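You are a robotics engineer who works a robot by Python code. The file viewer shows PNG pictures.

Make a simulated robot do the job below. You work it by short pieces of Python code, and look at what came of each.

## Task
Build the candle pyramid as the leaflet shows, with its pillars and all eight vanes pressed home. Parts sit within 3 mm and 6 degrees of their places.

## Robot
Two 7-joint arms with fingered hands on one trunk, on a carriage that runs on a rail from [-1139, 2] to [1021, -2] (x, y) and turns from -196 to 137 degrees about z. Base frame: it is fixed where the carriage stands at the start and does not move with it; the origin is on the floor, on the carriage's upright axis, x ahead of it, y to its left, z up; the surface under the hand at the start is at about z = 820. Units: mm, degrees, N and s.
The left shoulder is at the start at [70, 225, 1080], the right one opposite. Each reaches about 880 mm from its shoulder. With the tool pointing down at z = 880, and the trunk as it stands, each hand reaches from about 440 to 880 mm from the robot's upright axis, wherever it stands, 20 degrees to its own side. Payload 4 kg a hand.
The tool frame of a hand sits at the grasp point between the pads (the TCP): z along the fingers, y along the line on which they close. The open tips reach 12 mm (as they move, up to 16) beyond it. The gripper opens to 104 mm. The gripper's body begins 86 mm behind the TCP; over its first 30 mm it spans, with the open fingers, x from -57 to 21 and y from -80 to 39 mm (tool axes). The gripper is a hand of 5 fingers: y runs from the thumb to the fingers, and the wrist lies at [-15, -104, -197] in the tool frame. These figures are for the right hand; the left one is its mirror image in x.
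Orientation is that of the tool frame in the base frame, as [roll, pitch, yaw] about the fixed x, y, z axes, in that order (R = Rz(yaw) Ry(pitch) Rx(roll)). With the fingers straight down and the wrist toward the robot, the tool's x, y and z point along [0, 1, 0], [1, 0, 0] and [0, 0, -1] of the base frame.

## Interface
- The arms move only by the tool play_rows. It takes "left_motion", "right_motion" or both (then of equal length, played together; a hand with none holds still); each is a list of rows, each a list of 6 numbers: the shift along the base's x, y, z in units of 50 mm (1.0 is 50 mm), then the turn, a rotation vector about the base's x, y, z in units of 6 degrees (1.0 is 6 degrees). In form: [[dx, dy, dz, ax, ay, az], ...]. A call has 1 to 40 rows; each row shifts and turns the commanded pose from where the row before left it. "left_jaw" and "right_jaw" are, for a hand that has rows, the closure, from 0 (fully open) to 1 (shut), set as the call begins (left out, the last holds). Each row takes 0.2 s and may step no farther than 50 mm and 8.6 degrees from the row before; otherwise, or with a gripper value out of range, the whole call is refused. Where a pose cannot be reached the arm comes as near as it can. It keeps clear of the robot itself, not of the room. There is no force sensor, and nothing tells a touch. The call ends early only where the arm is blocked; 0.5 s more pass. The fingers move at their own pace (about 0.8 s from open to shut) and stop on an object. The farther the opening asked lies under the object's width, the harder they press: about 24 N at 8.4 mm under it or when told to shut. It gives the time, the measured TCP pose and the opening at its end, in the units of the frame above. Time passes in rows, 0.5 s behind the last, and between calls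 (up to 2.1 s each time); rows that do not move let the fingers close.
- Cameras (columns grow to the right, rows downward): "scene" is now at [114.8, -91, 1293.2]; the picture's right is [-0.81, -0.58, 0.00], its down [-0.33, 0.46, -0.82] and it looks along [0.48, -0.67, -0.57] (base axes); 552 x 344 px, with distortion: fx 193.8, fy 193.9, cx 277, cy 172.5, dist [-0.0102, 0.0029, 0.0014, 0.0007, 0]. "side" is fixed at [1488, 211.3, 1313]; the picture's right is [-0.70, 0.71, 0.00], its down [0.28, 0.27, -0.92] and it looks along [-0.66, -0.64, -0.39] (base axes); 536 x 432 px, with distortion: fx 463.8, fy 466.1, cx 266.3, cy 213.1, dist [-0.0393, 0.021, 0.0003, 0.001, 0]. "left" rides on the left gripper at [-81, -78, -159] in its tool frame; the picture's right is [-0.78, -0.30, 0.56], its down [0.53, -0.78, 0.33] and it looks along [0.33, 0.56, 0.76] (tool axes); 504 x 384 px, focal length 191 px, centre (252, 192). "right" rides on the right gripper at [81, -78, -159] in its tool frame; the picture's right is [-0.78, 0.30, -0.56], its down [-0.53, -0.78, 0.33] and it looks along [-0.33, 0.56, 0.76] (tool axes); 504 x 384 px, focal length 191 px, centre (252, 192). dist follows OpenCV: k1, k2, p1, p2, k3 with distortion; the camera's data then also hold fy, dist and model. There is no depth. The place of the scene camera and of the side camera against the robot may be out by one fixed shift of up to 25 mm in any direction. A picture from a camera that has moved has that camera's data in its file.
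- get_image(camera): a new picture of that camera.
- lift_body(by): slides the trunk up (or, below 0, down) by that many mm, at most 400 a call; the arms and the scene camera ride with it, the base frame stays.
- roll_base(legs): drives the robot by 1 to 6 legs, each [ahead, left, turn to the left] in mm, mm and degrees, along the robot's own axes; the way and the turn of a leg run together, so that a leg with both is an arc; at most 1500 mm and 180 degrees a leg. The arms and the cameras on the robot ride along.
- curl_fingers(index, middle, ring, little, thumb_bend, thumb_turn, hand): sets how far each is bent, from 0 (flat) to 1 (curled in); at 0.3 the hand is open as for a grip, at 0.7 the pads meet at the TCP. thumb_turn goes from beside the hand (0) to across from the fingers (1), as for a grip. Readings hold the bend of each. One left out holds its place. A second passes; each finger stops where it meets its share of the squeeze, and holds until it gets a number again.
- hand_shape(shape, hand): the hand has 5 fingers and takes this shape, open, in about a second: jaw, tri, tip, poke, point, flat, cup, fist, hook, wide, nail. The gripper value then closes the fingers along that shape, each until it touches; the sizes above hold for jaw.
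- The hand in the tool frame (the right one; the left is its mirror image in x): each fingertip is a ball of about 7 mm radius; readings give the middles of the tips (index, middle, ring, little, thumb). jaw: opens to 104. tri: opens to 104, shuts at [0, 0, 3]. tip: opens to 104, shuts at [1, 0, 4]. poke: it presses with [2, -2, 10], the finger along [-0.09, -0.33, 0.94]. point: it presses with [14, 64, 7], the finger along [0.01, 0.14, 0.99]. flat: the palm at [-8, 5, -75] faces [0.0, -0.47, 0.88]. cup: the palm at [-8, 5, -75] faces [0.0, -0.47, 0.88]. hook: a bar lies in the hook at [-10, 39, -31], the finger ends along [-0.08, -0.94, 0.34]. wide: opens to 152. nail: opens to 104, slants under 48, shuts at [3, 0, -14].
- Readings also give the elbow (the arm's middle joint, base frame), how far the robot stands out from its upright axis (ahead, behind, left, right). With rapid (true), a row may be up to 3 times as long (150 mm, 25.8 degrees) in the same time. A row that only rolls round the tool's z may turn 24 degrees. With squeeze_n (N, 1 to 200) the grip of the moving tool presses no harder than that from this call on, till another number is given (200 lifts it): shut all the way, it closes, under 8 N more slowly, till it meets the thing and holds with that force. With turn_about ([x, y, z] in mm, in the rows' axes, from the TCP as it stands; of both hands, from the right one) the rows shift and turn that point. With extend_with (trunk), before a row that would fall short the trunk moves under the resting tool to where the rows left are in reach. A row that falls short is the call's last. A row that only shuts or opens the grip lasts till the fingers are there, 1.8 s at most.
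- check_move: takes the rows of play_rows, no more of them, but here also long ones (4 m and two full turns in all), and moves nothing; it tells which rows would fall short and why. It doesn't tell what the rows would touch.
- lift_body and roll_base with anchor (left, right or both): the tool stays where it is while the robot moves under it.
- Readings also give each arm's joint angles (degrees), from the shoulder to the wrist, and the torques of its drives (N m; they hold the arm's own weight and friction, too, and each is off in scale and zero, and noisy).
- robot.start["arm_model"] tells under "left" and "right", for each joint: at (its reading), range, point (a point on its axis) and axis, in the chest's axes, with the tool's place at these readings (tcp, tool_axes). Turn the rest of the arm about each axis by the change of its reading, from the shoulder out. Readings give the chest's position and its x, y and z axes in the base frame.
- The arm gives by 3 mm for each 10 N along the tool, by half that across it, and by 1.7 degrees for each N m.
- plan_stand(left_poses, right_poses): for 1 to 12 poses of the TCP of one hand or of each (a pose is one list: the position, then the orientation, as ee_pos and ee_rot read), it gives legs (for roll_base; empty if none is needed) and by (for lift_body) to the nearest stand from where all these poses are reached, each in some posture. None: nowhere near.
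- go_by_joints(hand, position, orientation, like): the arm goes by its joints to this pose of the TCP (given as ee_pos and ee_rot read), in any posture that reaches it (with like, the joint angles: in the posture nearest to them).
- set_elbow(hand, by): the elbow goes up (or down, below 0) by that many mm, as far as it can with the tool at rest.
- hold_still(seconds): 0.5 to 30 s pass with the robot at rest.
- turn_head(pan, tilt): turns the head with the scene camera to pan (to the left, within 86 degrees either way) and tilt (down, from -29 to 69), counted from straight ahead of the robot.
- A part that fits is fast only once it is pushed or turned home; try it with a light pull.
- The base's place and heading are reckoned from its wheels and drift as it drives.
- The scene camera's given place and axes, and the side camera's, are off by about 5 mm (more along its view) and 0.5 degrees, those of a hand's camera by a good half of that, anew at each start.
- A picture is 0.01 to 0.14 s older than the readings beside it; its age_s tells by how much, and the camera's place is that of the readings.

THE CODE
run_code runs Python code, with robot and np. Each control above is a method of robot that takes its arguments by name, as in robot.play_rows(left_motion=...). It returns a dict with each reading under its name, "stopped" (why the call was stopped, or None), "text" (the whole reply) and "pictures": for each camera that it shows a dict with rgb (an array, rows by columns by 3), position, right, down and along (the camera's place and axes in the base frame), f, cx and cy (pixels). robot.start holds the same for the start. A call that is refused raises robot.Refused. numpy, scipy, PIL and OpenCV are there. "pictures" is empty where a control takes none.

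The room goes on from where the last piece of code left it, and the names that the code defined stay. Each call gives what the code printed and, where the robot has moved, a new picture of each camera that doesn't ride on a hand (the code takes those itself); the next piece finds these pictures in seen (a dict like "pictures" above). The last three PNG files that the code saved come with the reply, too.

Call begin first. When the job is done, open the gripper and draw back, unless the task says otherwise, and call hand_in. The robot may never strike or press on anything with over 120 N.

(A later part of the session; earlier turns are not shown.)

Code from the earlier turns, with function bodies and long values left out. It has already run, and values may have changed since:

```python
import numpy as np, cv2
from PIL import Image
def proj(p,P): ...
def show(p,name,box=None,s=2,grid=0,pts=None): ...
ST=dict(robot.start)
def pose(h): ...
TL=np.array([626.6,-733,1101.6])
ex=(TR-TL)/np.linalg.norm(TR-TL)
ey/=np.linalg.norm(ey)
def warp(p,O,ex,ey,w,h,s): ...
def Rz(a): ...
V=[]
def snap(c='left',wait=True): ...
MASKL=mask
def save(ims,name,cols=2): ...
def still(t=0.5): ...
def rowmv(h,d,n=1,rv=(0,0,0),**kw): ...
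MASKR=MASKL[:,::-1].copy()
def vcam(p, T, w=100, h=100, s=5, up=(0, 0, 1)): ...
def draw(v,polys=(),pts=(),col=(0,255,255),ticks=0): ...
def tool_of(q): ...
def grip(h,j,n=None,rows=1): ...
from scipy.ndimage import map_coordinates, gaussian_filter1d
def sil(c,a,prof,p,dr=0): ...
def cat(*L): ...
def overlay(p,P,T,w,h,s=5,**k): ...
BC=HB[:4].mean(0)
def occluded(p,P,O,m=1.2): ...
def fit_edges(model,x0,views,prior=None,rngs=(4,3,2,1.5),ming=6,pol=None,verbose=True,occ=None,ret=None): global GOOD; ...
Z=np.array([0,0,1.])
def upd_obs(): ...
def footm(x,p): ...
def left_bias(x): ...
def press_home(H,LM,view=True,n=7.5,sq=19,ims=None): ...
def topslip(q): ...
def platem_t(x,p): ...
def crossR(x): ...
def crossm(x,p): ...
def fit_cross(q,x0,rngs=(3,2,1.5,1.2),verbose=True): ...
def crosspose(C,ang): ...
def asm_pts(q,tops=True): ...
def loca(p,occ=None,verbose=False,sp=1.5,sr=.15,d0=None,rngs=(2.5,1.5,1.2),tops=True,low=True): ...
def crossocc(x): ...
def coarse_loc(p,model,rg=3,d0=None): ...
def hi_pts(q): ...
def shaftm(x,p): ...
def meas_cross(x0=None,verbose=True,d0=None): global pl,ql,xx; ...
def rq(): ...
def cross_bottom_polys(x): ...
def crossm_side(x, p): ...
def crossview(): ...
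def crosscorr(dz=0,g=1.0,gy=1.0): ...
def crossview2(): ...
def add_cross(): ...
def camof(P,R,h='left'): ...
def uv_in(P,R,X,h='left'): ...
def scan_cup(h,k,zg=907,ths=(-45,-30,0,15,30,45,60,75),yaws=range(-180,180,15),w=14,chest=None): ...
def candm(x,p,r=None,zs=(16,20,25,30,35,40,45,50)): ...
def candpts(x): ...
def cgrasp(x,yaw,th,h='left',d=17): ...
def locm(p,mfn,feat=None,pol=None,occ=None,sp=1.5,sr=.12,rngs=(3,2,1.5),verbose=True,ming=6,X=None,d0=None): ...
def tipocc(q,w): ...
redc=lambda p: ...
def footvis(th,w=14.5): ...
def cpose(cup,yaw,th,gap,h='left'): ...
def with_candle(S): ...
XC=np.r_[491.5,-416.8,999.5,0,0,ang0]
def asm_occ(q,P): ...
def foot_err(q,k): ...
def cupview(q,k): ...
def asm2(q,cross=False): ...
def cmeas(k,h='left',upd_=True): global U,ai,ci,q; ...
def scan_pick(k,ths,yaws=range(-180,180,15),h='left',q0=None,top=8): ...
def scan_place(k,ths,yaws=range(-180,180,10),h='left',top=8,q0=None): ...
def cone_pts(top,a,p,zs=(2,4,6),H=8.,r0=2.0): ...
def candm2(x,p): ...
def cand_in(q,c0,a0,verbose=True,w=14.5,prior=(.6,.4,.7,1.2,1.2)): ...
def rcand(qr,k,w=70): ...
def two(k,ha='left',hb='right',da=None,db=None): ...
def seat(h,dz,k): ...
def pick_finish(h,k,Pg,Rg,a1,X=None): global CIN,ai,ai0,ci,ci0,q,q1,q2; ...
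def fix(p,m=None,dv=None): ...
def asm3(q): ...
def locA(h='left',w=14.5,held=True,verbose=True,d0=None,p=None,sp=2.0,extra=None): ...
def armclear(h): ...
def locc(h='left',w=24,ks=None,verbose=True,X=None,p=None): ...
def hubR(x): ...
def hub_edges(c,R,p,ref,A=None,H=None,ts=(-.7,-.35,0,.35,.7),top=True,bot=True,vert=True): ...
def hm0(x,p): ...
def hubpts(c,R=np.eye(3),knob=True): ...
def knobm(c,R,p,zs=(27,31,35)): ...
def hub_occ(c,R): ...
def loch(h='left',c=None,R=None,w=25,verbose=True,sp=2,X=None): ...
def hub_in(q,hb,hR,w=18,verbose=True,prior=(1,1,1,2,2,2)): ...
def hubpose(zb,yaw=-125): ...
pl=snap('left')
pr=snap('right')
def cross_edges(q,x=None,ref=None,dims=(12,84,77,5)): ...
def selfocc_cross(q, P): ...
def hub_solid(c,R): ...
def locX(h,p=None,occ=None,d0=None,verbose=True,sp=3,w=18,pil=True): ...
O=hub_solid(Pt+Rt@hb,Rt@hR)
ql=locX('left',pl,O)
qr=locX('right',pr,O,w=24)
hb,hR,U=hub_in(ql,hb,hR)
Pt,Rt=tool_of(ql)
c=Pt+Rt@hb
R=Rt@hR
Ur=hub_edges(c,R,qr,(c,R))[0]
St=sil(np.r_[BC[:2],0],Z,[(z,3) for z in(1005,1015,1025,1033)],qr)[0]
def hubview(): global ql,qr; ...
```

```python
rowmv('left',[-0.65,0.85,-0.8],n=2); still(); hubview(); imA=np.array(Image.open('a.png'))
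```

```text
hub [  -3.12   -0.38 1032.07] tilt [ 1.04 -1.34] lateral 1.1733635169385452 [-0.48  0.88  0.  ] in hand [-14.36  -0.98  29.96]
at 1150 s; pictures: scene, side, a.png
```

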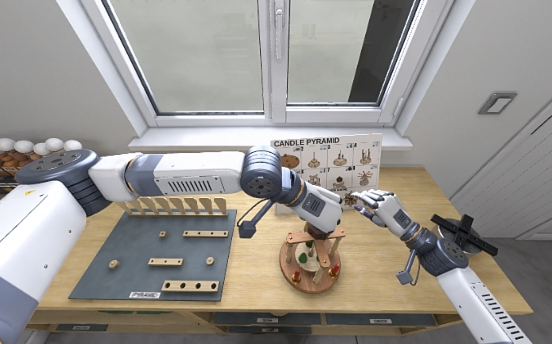

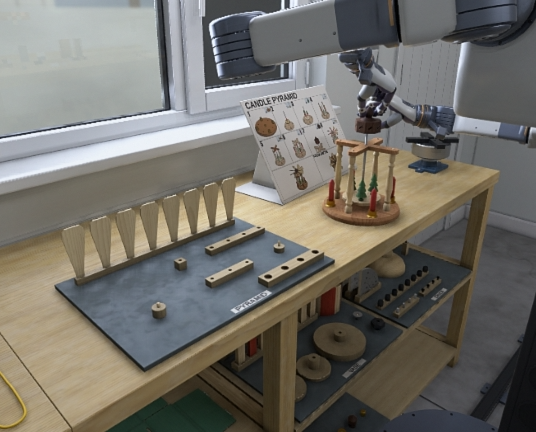

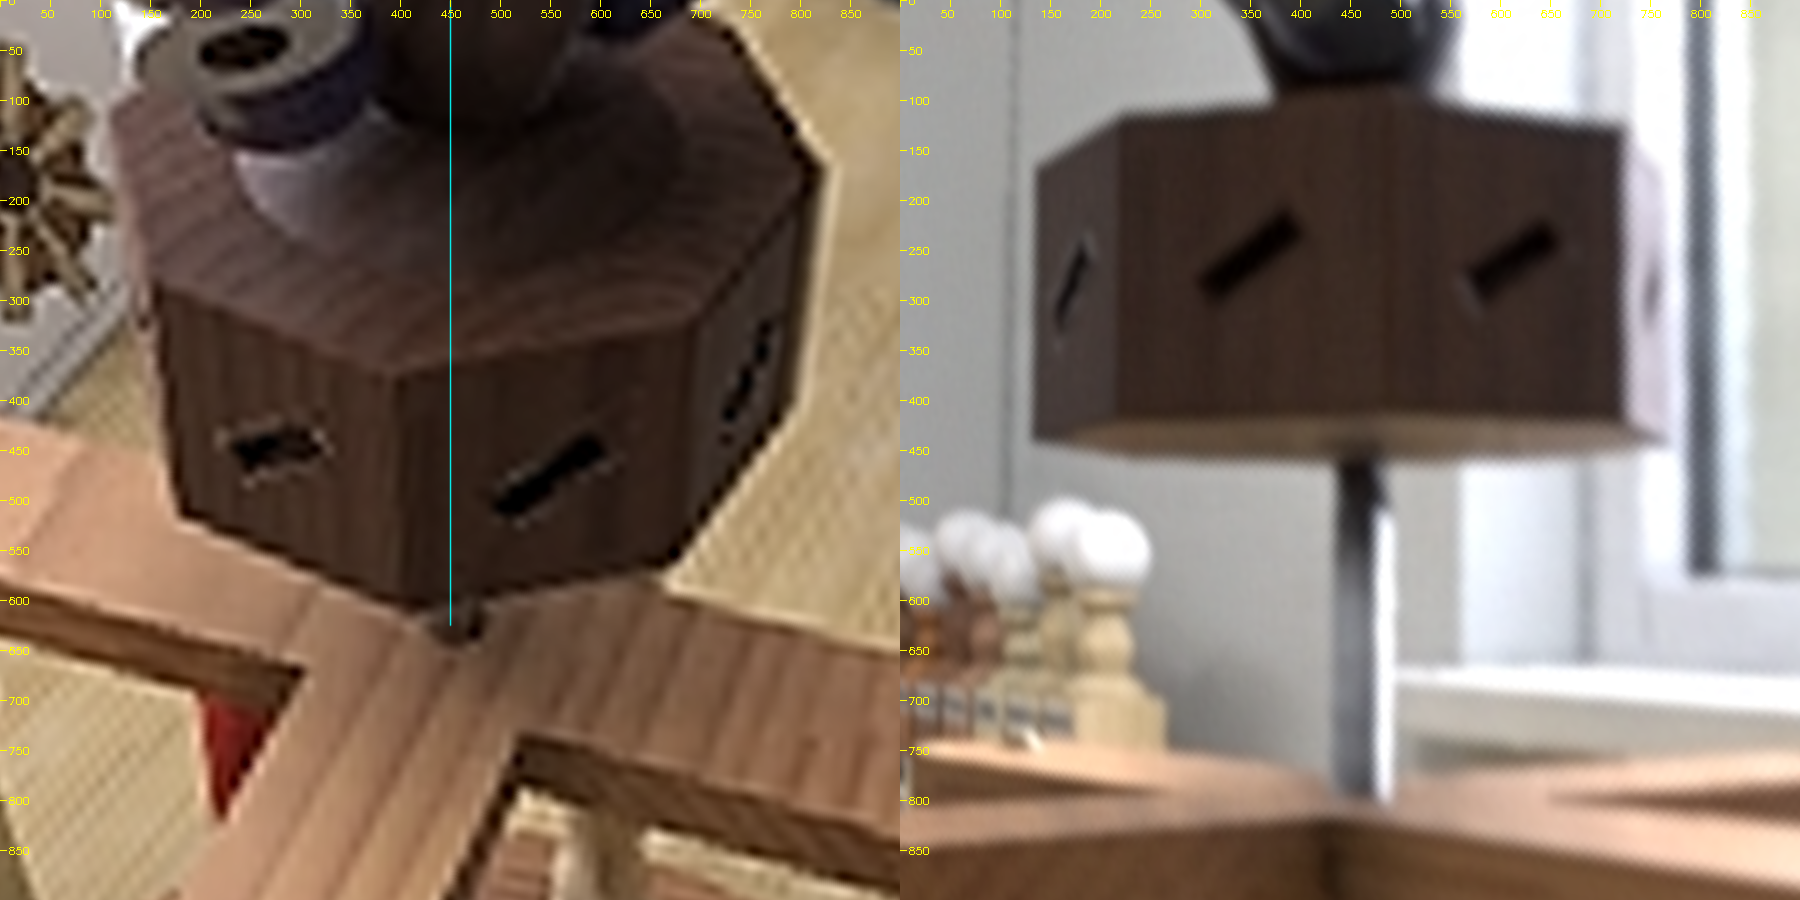

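```python
rowmv('left',[0,-1.2,0],n=2); still(); hubview()
```

```text
hub [  -3.04   -1.96 1031.82] tilt [ 0.89 -1.17] lateral -0.27349274287854464 [-0.48  0.88  0.  ] in hand [-14.05  -1.2   30.03]
at 1151 s; pictures: scene, side, a.png
```

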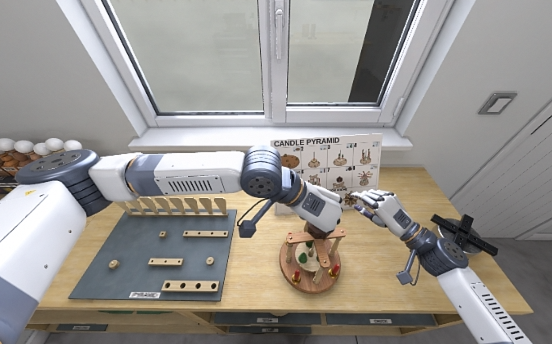

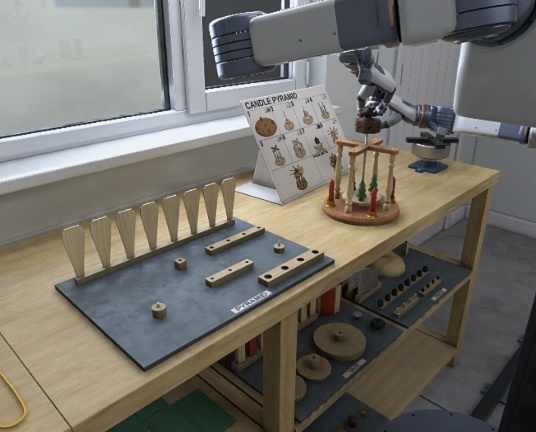

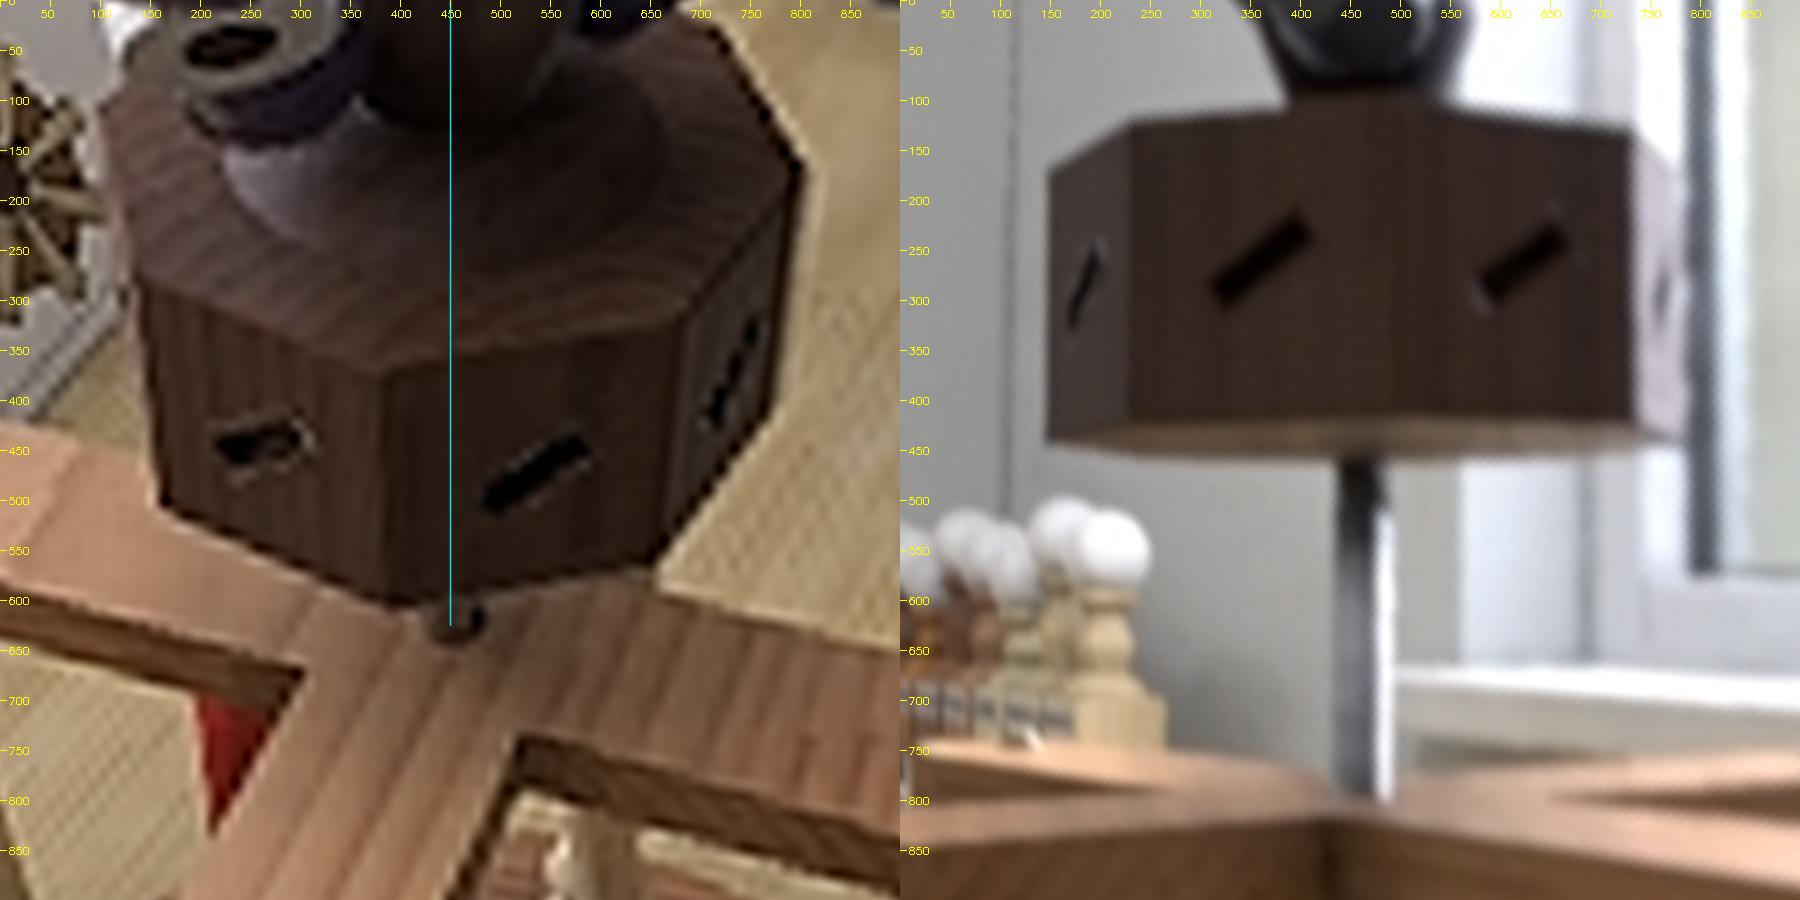

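```python
z0=pose('left')[0]; rowmv('left',[0,0.2,-7],n=6); still(); print(pose('left')[0]-z0); hubview()
```

```text
[-0.1  0.  -7.6]
hub [  -2.34   -1.89 1025.45] tilt [-0.91 -0.76] lateral -0.5274618491352968 [-0.48  0.88  0.  ] in hand [-13.94  -2.23  28.94]
at 1153 s; pictures: scene, side, a.png
```

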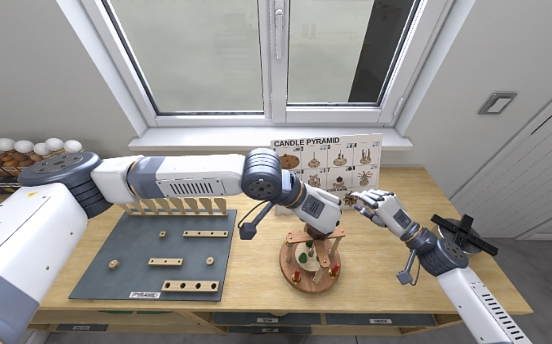

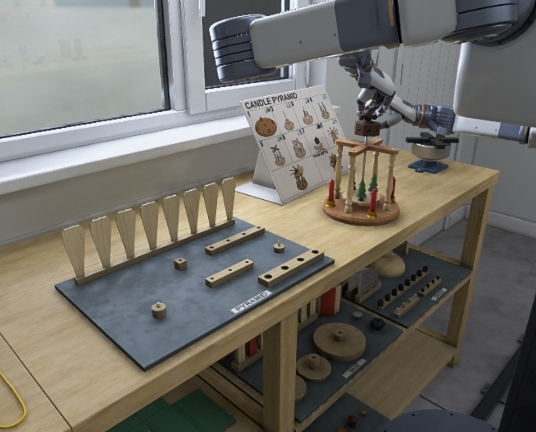

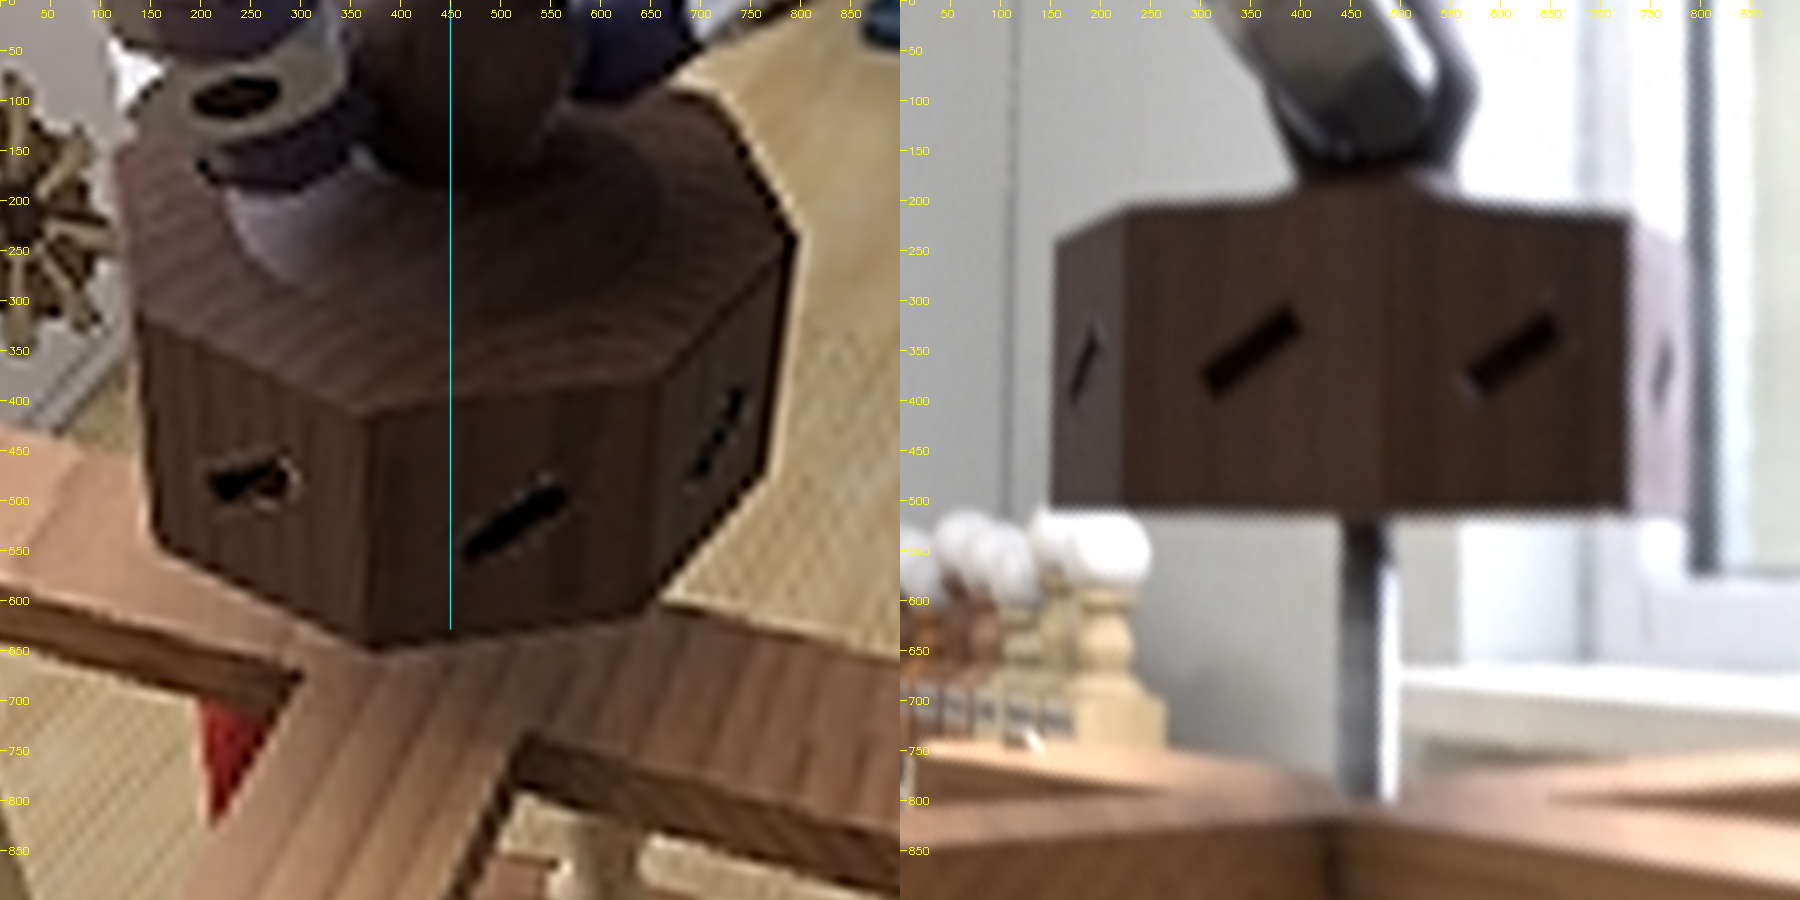

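```python
def hub_bottom():
    v=vcam(fix(snap('right'),dv=qr['dv']),np.r_[BC[:2],1035],90,90,10); g=v['rgb'].astype(float).sum(2)[:,640:720].mean(1)
    d=gaussian_filter1d(g,6,order=1); i=470+np.argmax(d[470:780]); j=np.argmin(d[100:600])+100; return i,j
last=hub_bottom(); print(last)
for i in range(8):
    z0=pose('left')[0]; rowmv('left',[0,0,-3],n=3); still(); b=hub_bottom(); print(pose('left')[0]-z0,b,[ST['left_fingertips'][k] for k in(0,4)])
    if b[1]-last[1]<12: break
    last=b
hubview()
```

```text
(np.int64(515), np.int64(210))
[-0.7 -0.5 -3. ] (np.int64(546), np.int64(244)) [[-0.9, 12.3, 3.4], [0.2, -19.7, 2.6]]
[-1.2  1.3 -2.7] (np.int64(578), np.int64(274)) [[-0.9, 12.3, 3.4], [-1.1, -18.3, 2.8]]
[ 1.4  0.8 -2. ] (np.int64(606), np.int64(304)) [[-0.9, 12.3, 3.4], [-1.1, -18.3, 2.8]]
[-0.6 -0.8 -4.1] (np.int64(615), np.int64(313)) [[-0.9, 12.3, 3.4], [-1.1, -18.3, 2.8]]
hub [  -1.88   -1.33 1016.28] tilt [-0.18  0.04] lateral -0.24613025361874993 [-0.48  0.87  0.  ] in hand [-12.92  -1.98  27.68]
at 1159 s; pictures: scene, side, a.png
```

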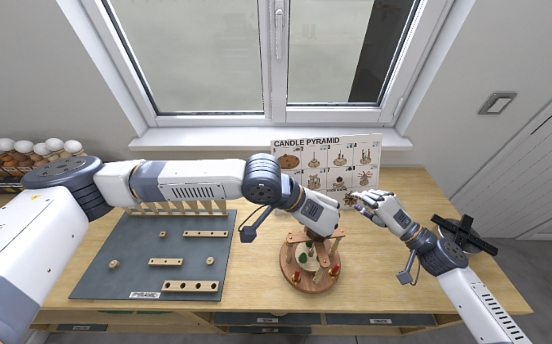

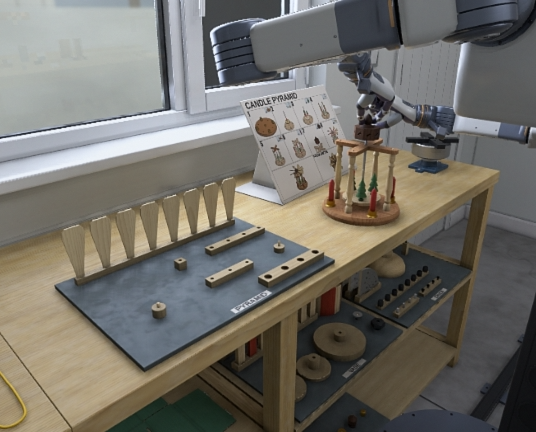

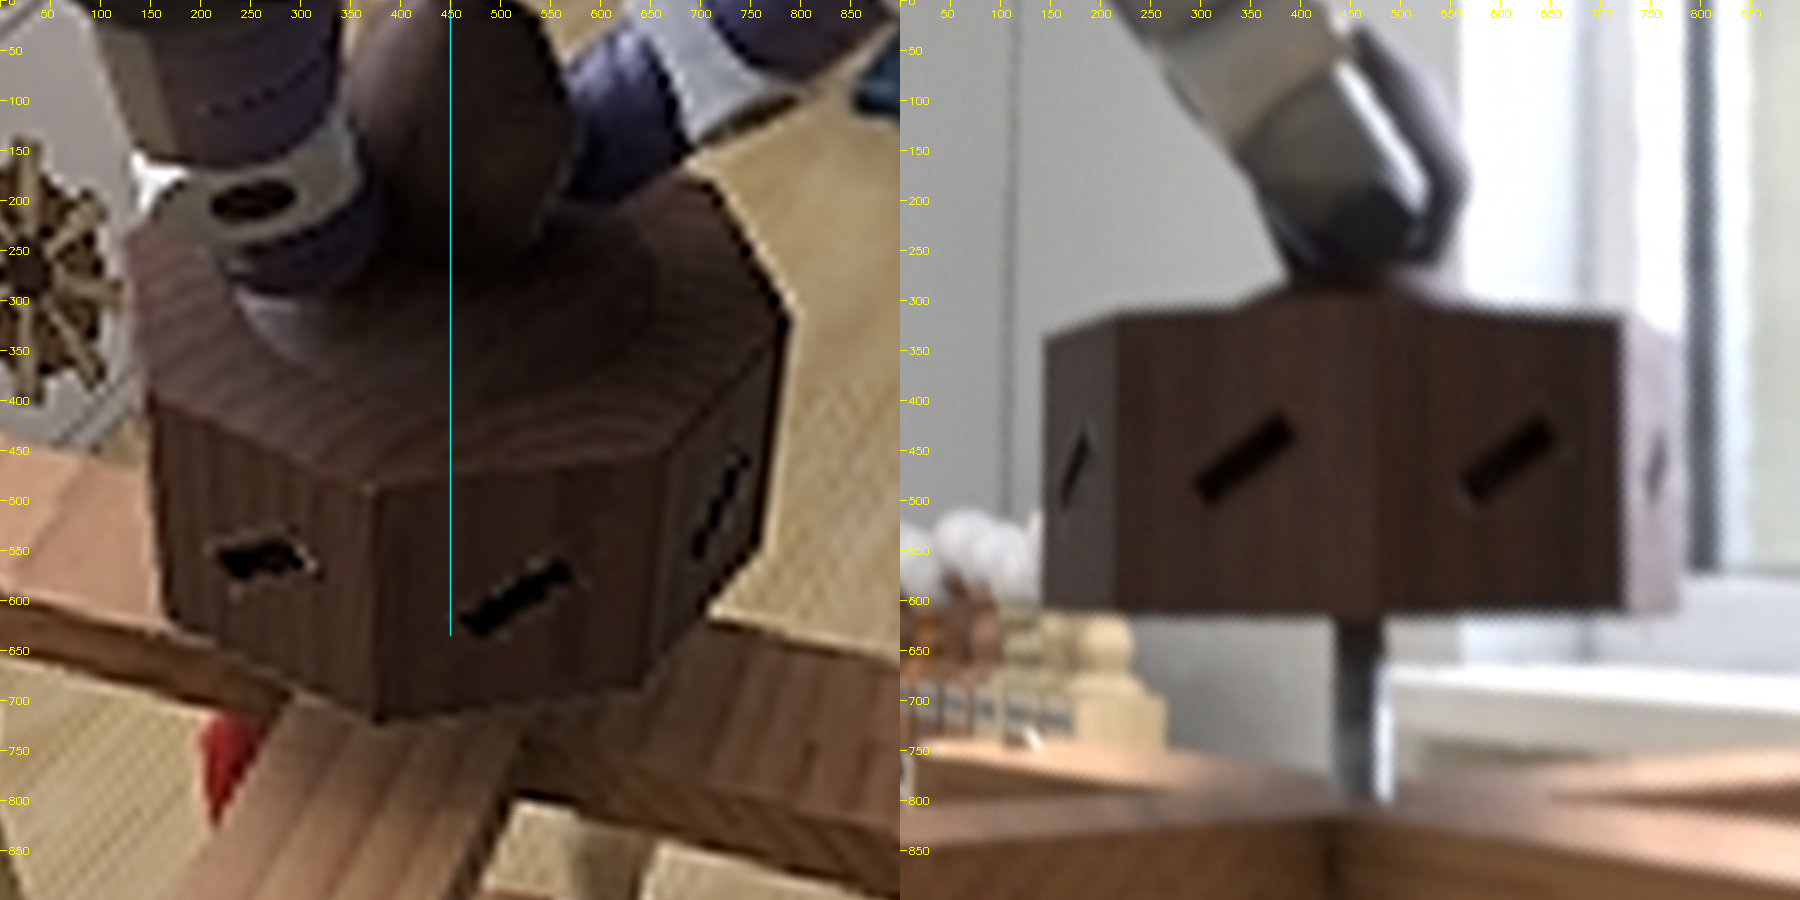

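```python
rowmv('left',[0,0,1.5],n=1); grip('left',0.60,200,rows=2); still(); print(hub_bottom())
rowmv('left',[10,10,40],n=5); still(); print(hub_bottom())
pl=snap('left'); c0=np.r_[BC[:2],1033.]; R0=Rz(38); ql=locX('left',pl,hub_solid(c0,R0),d0=ql['dv'],w=28)
qr=fix(snap('right'),dv=qr['dv'])
def fit_hub(views,x0,occs=None,prior=(1.5,1.5,1.5,1.5,1.5,5),verbose=True,rngs=(3,2,1.5,1.2)):
    x0=np.array(x0,float); ref=(x0[:3],hubR(x0)); O=hub_occ(*ref)
    if occs is not None: O=np.r_[O,occs]
    return fit_edges(lambda x,p: hub_edges(x[:3],hubR(x),p,ref),x0,views,prior=prior,rngs=rngs,occ=O,verbose=verbose)
XH=fit_hub([ql],np.r_[c0,0,0,38],prior=(.5,.5,2,1,1,5))
save([overlay(ql,np.r_[ql['used'],hub_edges(XH[:3],hubR(XH),ql,(c0,R0))[0]],c0,180,180,5),overlay(qr,hub_edges(XH[:3],hubR(XH),qr,(c0,R0))[0],c0,120,120,7.5)],'a')
```

```text
gap 40.5 tips [[-0.1, 27.7, 4.0], [9.0, -4.0, -47.7], [24.6, -7.0, -55.4], [37.3, -7.8, -62.9], [0.4, -29.7, 3.3]]
(np.int64(611), np.int64(309))
(np.int64(611), np.int64(309))
locm left [-2.66  0.49 -1.41  0.04 -0.02  0.14] sd [0.28 0.26 0.25] n 141 0 med 0.23
fit [ 490.21 -418.2  1029.95    0.72    0.45   39.84] sd [0.3  0.17 0.36 0.31 0.27 0.53] ['58/65 med 0.10']
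at 1163 s; pictures: scene, side, a.png
```

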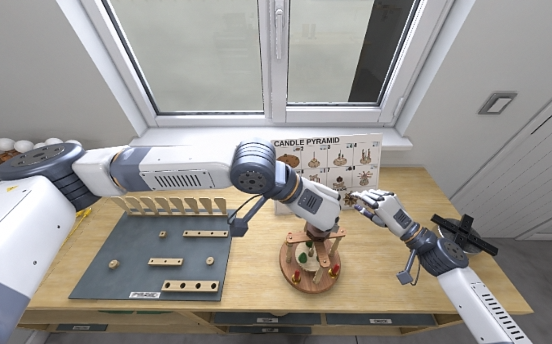

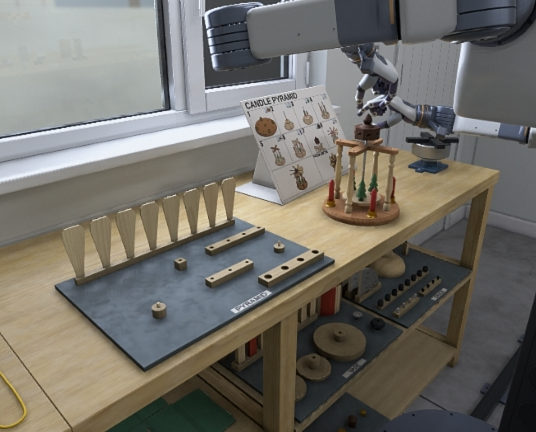

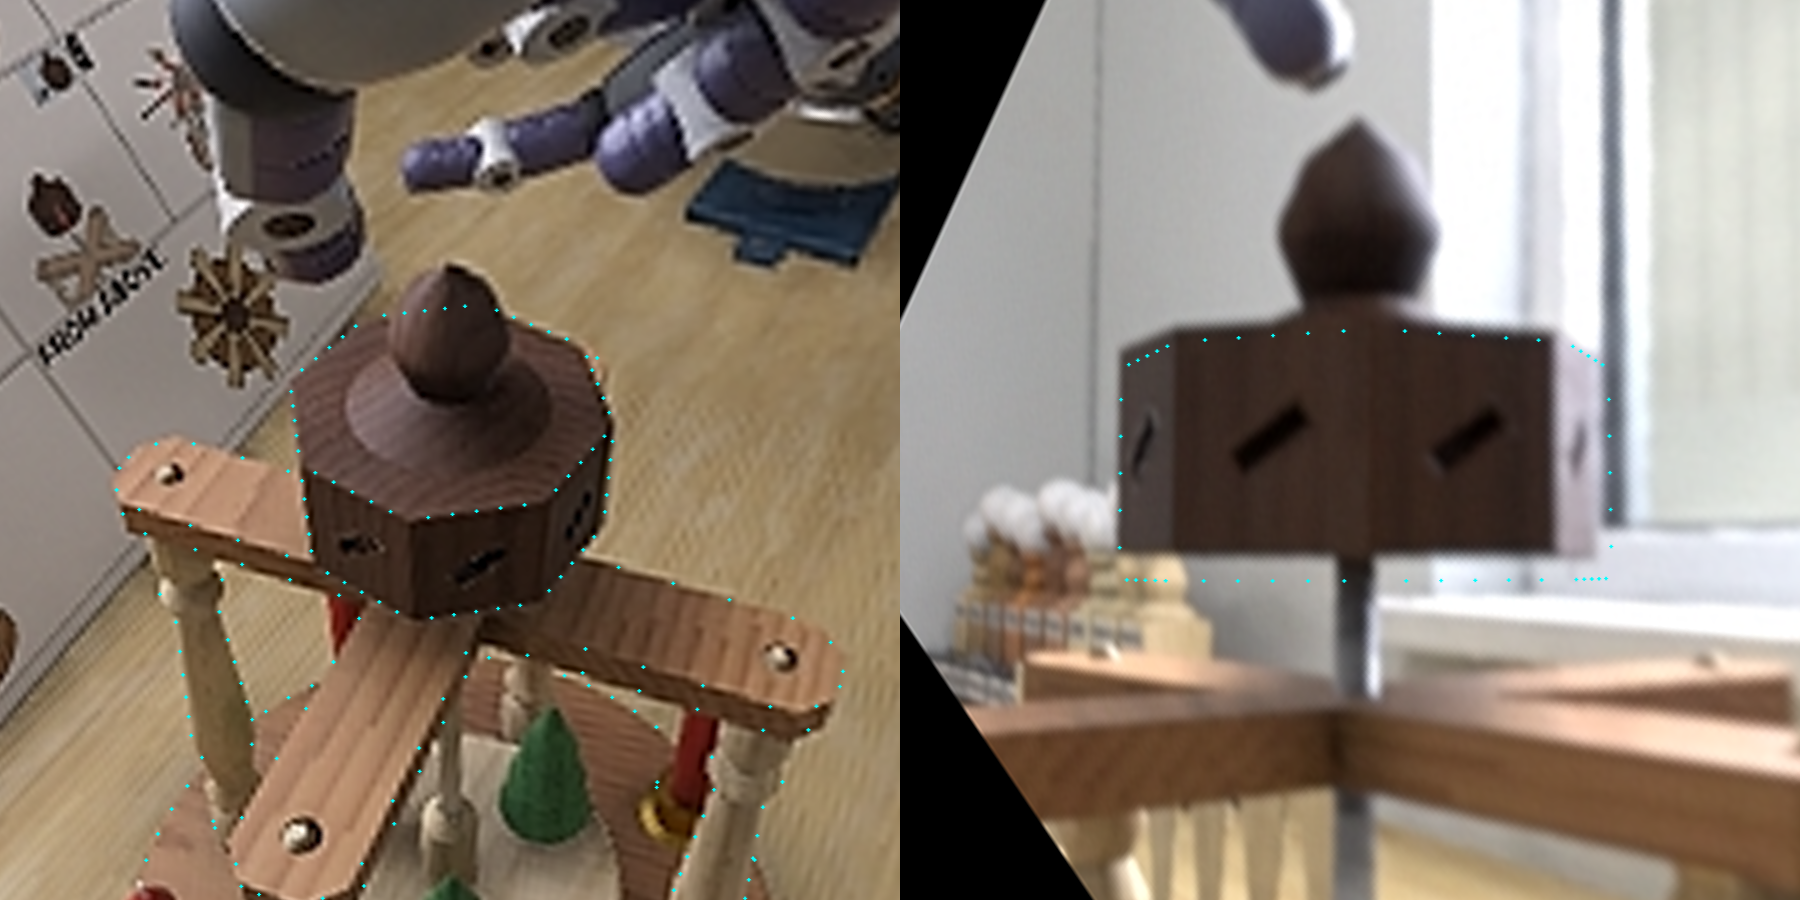

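```python
ps=snap('scene'); pd_=snap('side'); pl=snap('left'); pr_=snap('right')
save([show(ps,None,s=1.8),show(pd_,None,s=1.8),show(pl,None,s=1.8),show(pr_,None,s=1.8)],'a')
print(ST['text'])
print([(p['id'],p['cam'],np.round(p['position']).tolist()) for p in V[:60]])
```

```text
time: 1163.1
left_ee_pos: [500.9, -404.9, 1104.1]
left_ee_rot: [-179.7, -30.3, -125.3]
left_finger_gap: 40.5
left_shape: tip
left_bend: [0.53, 0.93, 0.95, 0.96, 0.55, 1.0]
left_fingertips: [[-0.1, 27.7, 4.0], [9.0, -4.0, -47.7], [25.5, -6.8, -55.3], [37.3, -7.8, -62.9], [0.4, -29.7, 3.3]]
left_joint angles: [79.7, 26.4, -86.8, 117.8, 81.7, -46.9, -45.1]
left_joint torques: [17.42, -1.68, 5.96, 0.05, 0.0, 0.87, 0.29]
left_elbow: [954.9, -376.5, 1267.0]
right_ee_pos: [370.4, -507.9, 1030.1]
right_ee_rot: [117.8, 10.9, 39.8]
right_finger_gap: 31.9
right_shape: tip
right_bend: [0.57, 0.93, 0.95, 0.96, 0.58, 1.0]
right_fingertips: [[0.7, 23.2, 4.0], [-9.1, -4.5, -48.2], [-24.4, -6.6, -56.6], [-35.9, -9.4, -63.0], [-0.5, -24.2, 3.4]]
right_joint angles: [-13.6, 34.9, 0.6, 106.5, 140.0, -33.6, -114.3]
right_joint torques: [5.23, 7.36, 4.55, 4.67, 0.71, -0.35, -0.07]
right_elbow: [172.7, -26.6, 1047.7]
trunk travel left (down, up): [-815.0, 125.0]
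robot x, y, heading: [593.7, -2.3, -89.7]
stands out: [525.0, 228.0, 646.0, 1955.0]
chest position: [595.1, 0.1, 1322.7]
chest axes: [[0.005, -1.0, 0.0], [1.0, 0.005, 0.0], [0.0, 0.0, 1.0]]
head pan, tilt: [0.1, 45.1]
[(0, 'left', [522.0, -384.0, 1096.0]), (1, 'left', [478.0, -364.0, 1125.0]), (2, 'left', [524.0, -353.0, 1120.0]), (3, 'left', [555.0, -376.0, 1130.0]), (4, 'left', [575.0, -416.0, 1115.0]), (5, 'left', [572.0, -357.0, 1123.0]), (6, 'left', [525.0, -368.0, 1132.0]), (7, 'left', [461.0, -353.0, 1127.0]), (8, 'left', [458.0, -318.0, 1129.0]), (9, 'left', [833.0, -369.0, 1367.0]), (10, 'left', [1021.0, -390.0, 1221.0]), (11, 'left', [1171.0, -371.0, 1159.0]), (12, 'left', [935.0, -598.0, 1220.0]), (13, 'left', [801.0, -623.0, 1191.0]), (14, 'left', [533.0, -373.0, 1082.0]), (15, 'left', [534.0, -374.0, 1082.0]), (16, 'left', [534.0, -374.0, 1082.0]), (17, 'left', [534.0, -374.0, 1082.0]), (18, 'left', [535.0, -375.0, 1083.0]), (19, 'left', [536.0, -374.0, 1082.0]), (20, 'left', [535.0, -374.0, 1082.0]), (21, 'left', [536.0, -373.0, 1082.0]), (22, 'left', [536.0, -373.0, 1082.0]), (23, 'left', [535.0, -374.0, 1082.0]), (24, 'left', [534.0, -375.0, 1083.0]), (25, 'left', [535.0, -375.0, 1080.0]), (26, 'left', [533.0, -374.0, 1080.0]), (27, 'left', [534.0, -373.0, 1081.0]), (28, 'left', [534.0, -374.0, 1080.0]), (29, 'left', [532.0, -376.0, 1082.0]), (30, 'left', [534.0, -374.0, 1070.0]), (31, 'left', [534.0, -374.0, 1082.0]), (32, 'left', [533.0, -374.0, 1082.0]), (33, 'right', [515.0, -368.0, 1111.0]), (34, 'right', [470.0, -359.0, 1096.0]), (35, 'right', [440.0, -382.0, 1106.0]), (36, 'right', [418.0, -418.0, 1094.0]), (37, 'right', [428.0, -367.0, 1101.0]), (38, 'right', [455.0, -330.0, 1075.0]), (39, 'right', [426.0, -388.0, 1084.0]), (40, 'left', [554.0, -382.0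, 1097.0]), (41, 'left', [571.0, -400.0, 1095.0]), (42, 'left', [548.0, -367.0, 1098.0]), (43, 'left', [494.0, -357.0, 1098.0]), (44, 'left', [517.0, -304.0, 1092.0]), (45, 'right', [209.0, -413.0, 1043.0]), (46, 'left', [371.0, -321.0, 1182.0]), (47, 'right', [209.0, -413.0, 1043.0]), (48, 'left', [371.0, -321.0, 1182.0]), (49, 'right', [209.0, -413.0, 1043.0]), (50, 'left', [371.0, -321.0, 1182.0]), (51, 'left', [791.0, -367.0, 1219.0]), (52, 'left', [908.0, -292.0, 1134.0]), (53, 'left', [974.0, -308.0, 1072.0]), (54, 'left', [1148.0, -368.0, 1126.0]), (55, 'left', [1052.0, -447.0, 1247.0]), (56, 'left', [973.0, -539.0, 1246.0]), (57, 'left', [860.0, -651.0, 1226.0]), (58, 'left', [890.0, -646.0, 1152.0]), (59, 'right', [302.0, -418.0, 905.0])]
at 1163 s; pictures: a.png
```

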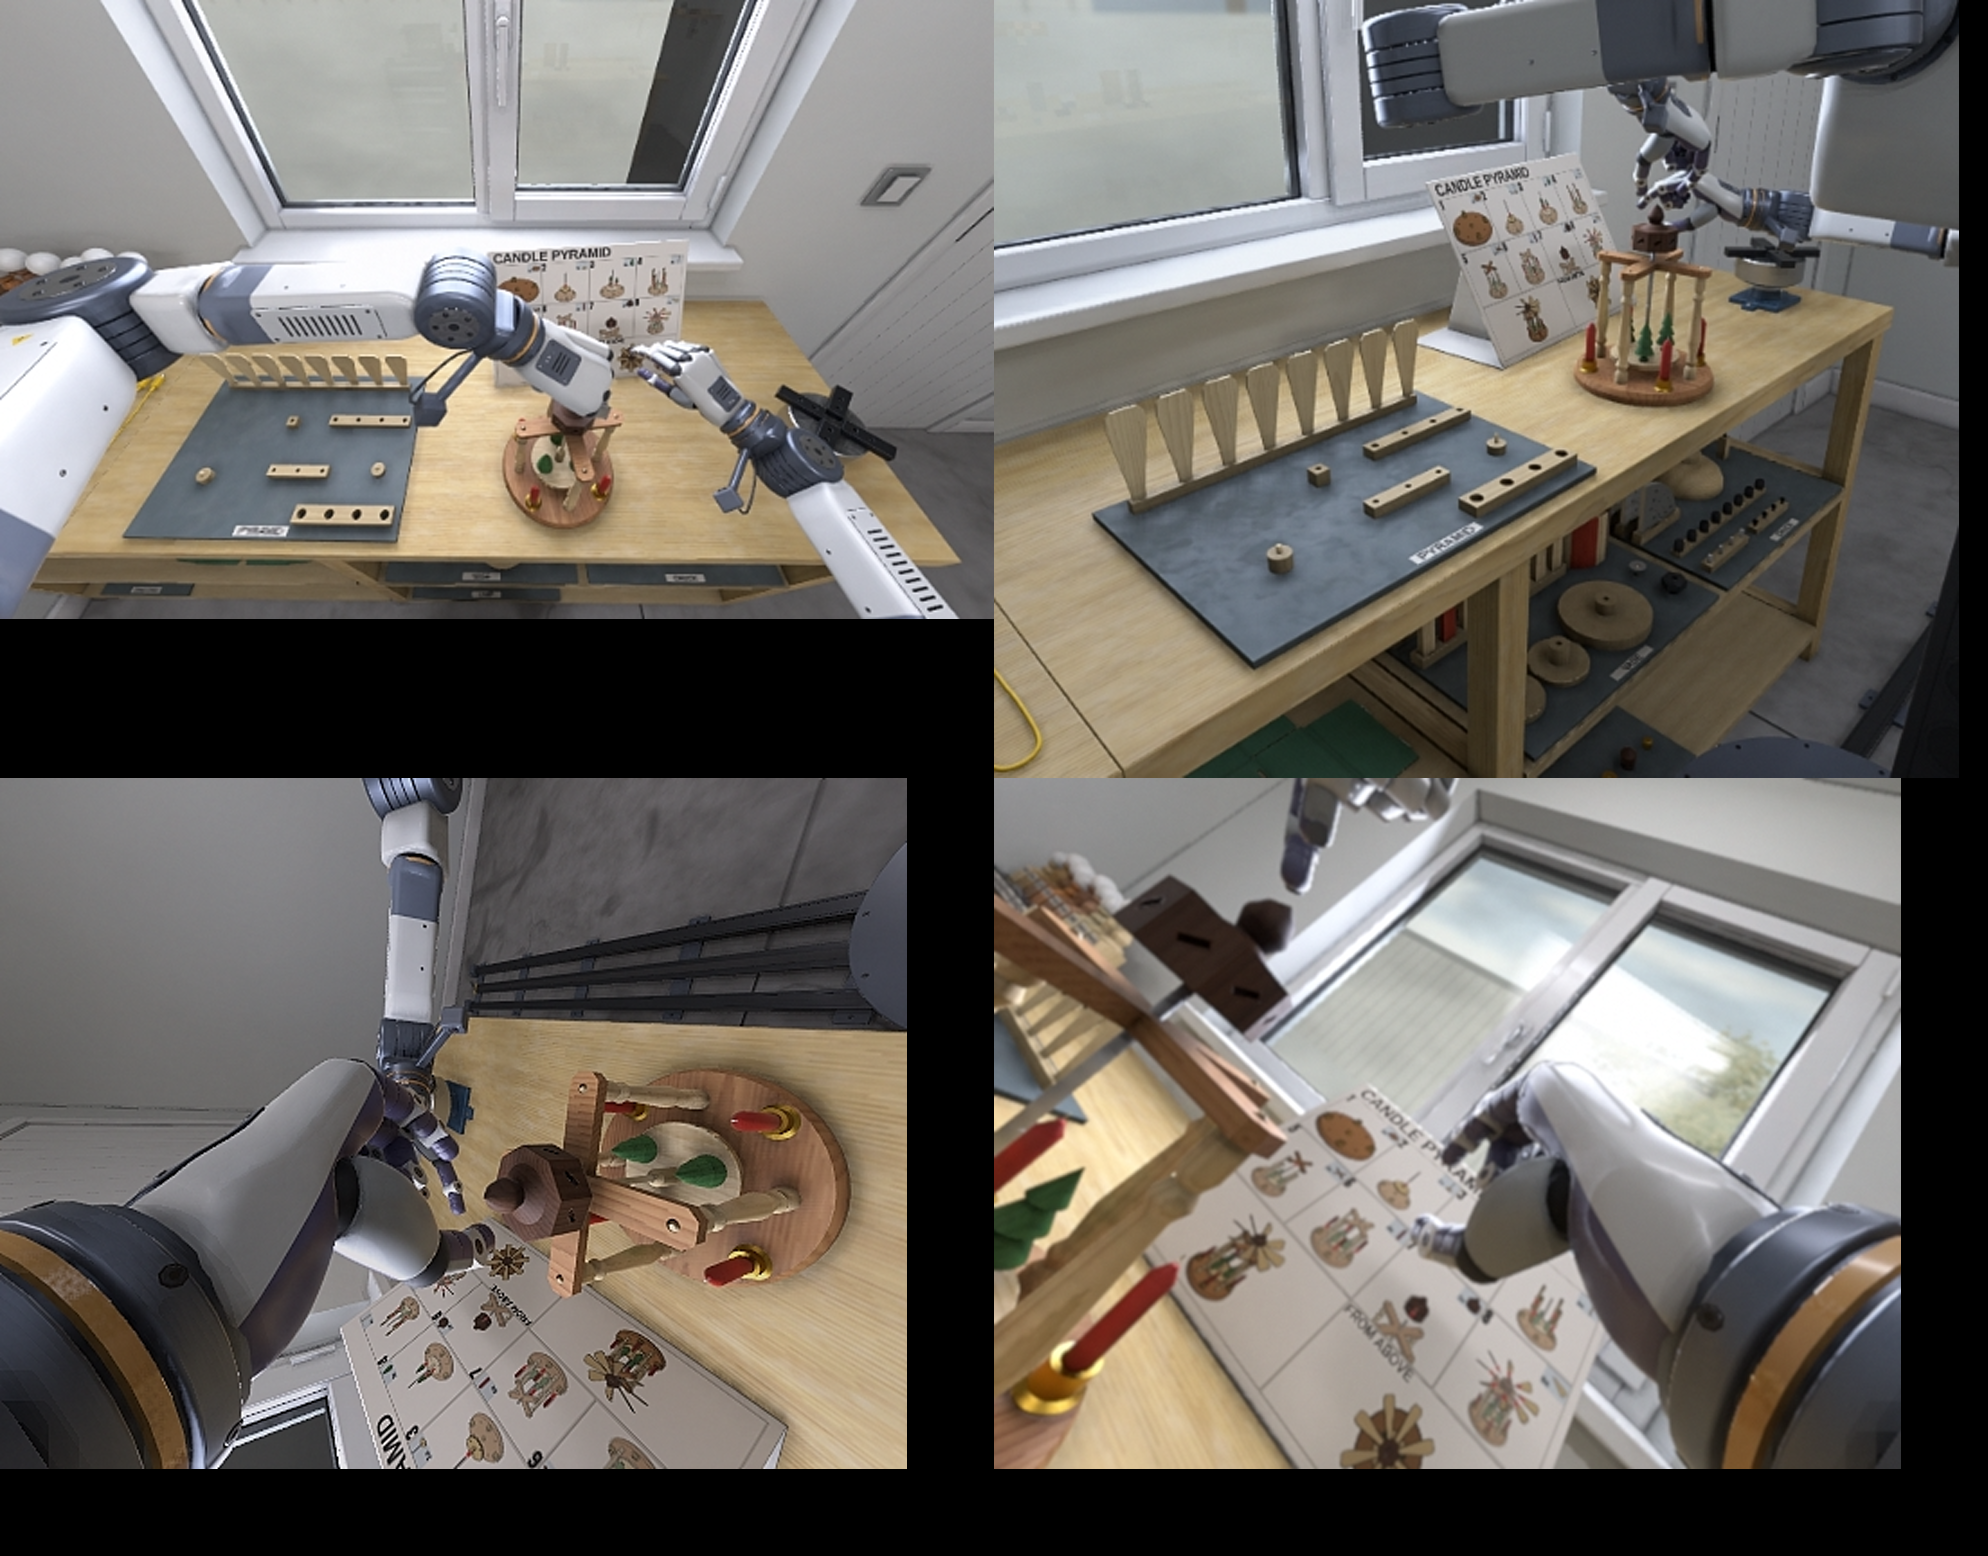

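```python
print(TL,ex,ey)
# find best views for leaflet cells
def leafcell(a,b,w,h,s=6):
    T=TL+ex*(a+w/2)+ey*(b+h/2); best=[]
    for p in V:
        if p['cam'] not in('left','right'): continue
        d=np.linalg.norm(T-p['position']); 
        if (T-p['position'])@p['along']<20: continue
        u,v=proj(p,T)[0]
        mk=MASKL if p['cam']=='left' else MASKR
        if not(40<u<464 and 40<v<344) or mk[int(v),int(u)]==0: continue
        C=np.array([TL+ex*a+ey*b,TL+ex*(a+w)+ey*b,TL+ex*(a+w)+ey*(b+h),TL+ex*a+ey*(b+h)]); uv=proj(p,C)
        ar=0.5*abs(np.dot(uv[:,0],np.roll(uv[:,1],1))-np.dot(uv[:,1],np.roll(uv[:,0],1)))
        best.append((ar*(1 if p['cam']=='left' else .6),p['id']))
    best.sort(reverse=True); print(best[:6])
    return [warp(fix(V[i]),TL+ex*a+ey*b,ex,ey,w,h,s) for _,i in best[:3]]
save(leafcell(315,120,110,100)+leafcell(60,210,110,100)+leafcell(260,210,110,100),'a',cols=3)
```

```text
[ 626.6 -733.  1101.6] [-1.   -0.09 -0.01] [-0.04  0.49 -0.87]
[(np.float64(4042.678536545074), 292), (np.float64(3430.001348670601), 37), (np.float64(3364.0371513223913), 571), (np.float64(3363.673238470667), 565), (np.float64(3363.6218116863397), 570), (np.float64(3363.6218116863397), 568)]
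[(np.float64(9845.271618839499), 133), (np.float64(9834.441200582267), 131), (np.float64(9834.441200582267), 129), (np.float64(9804.832537512964), 141), (np.float64(9794.289696264117), 137), (np.float64(9793.450535674827), 139)]
[(np.float64(6265.927396496234), 1), (np.float64(5643.018675020802), 388), (np.float64(5643.018675020802), 381), (np.float64(5642.776230155752), 387), (np.float64(5642.776230155752), 385), (np.float64(5642.776230155752), 383)]
at 1163 s; pictures: a.png
```

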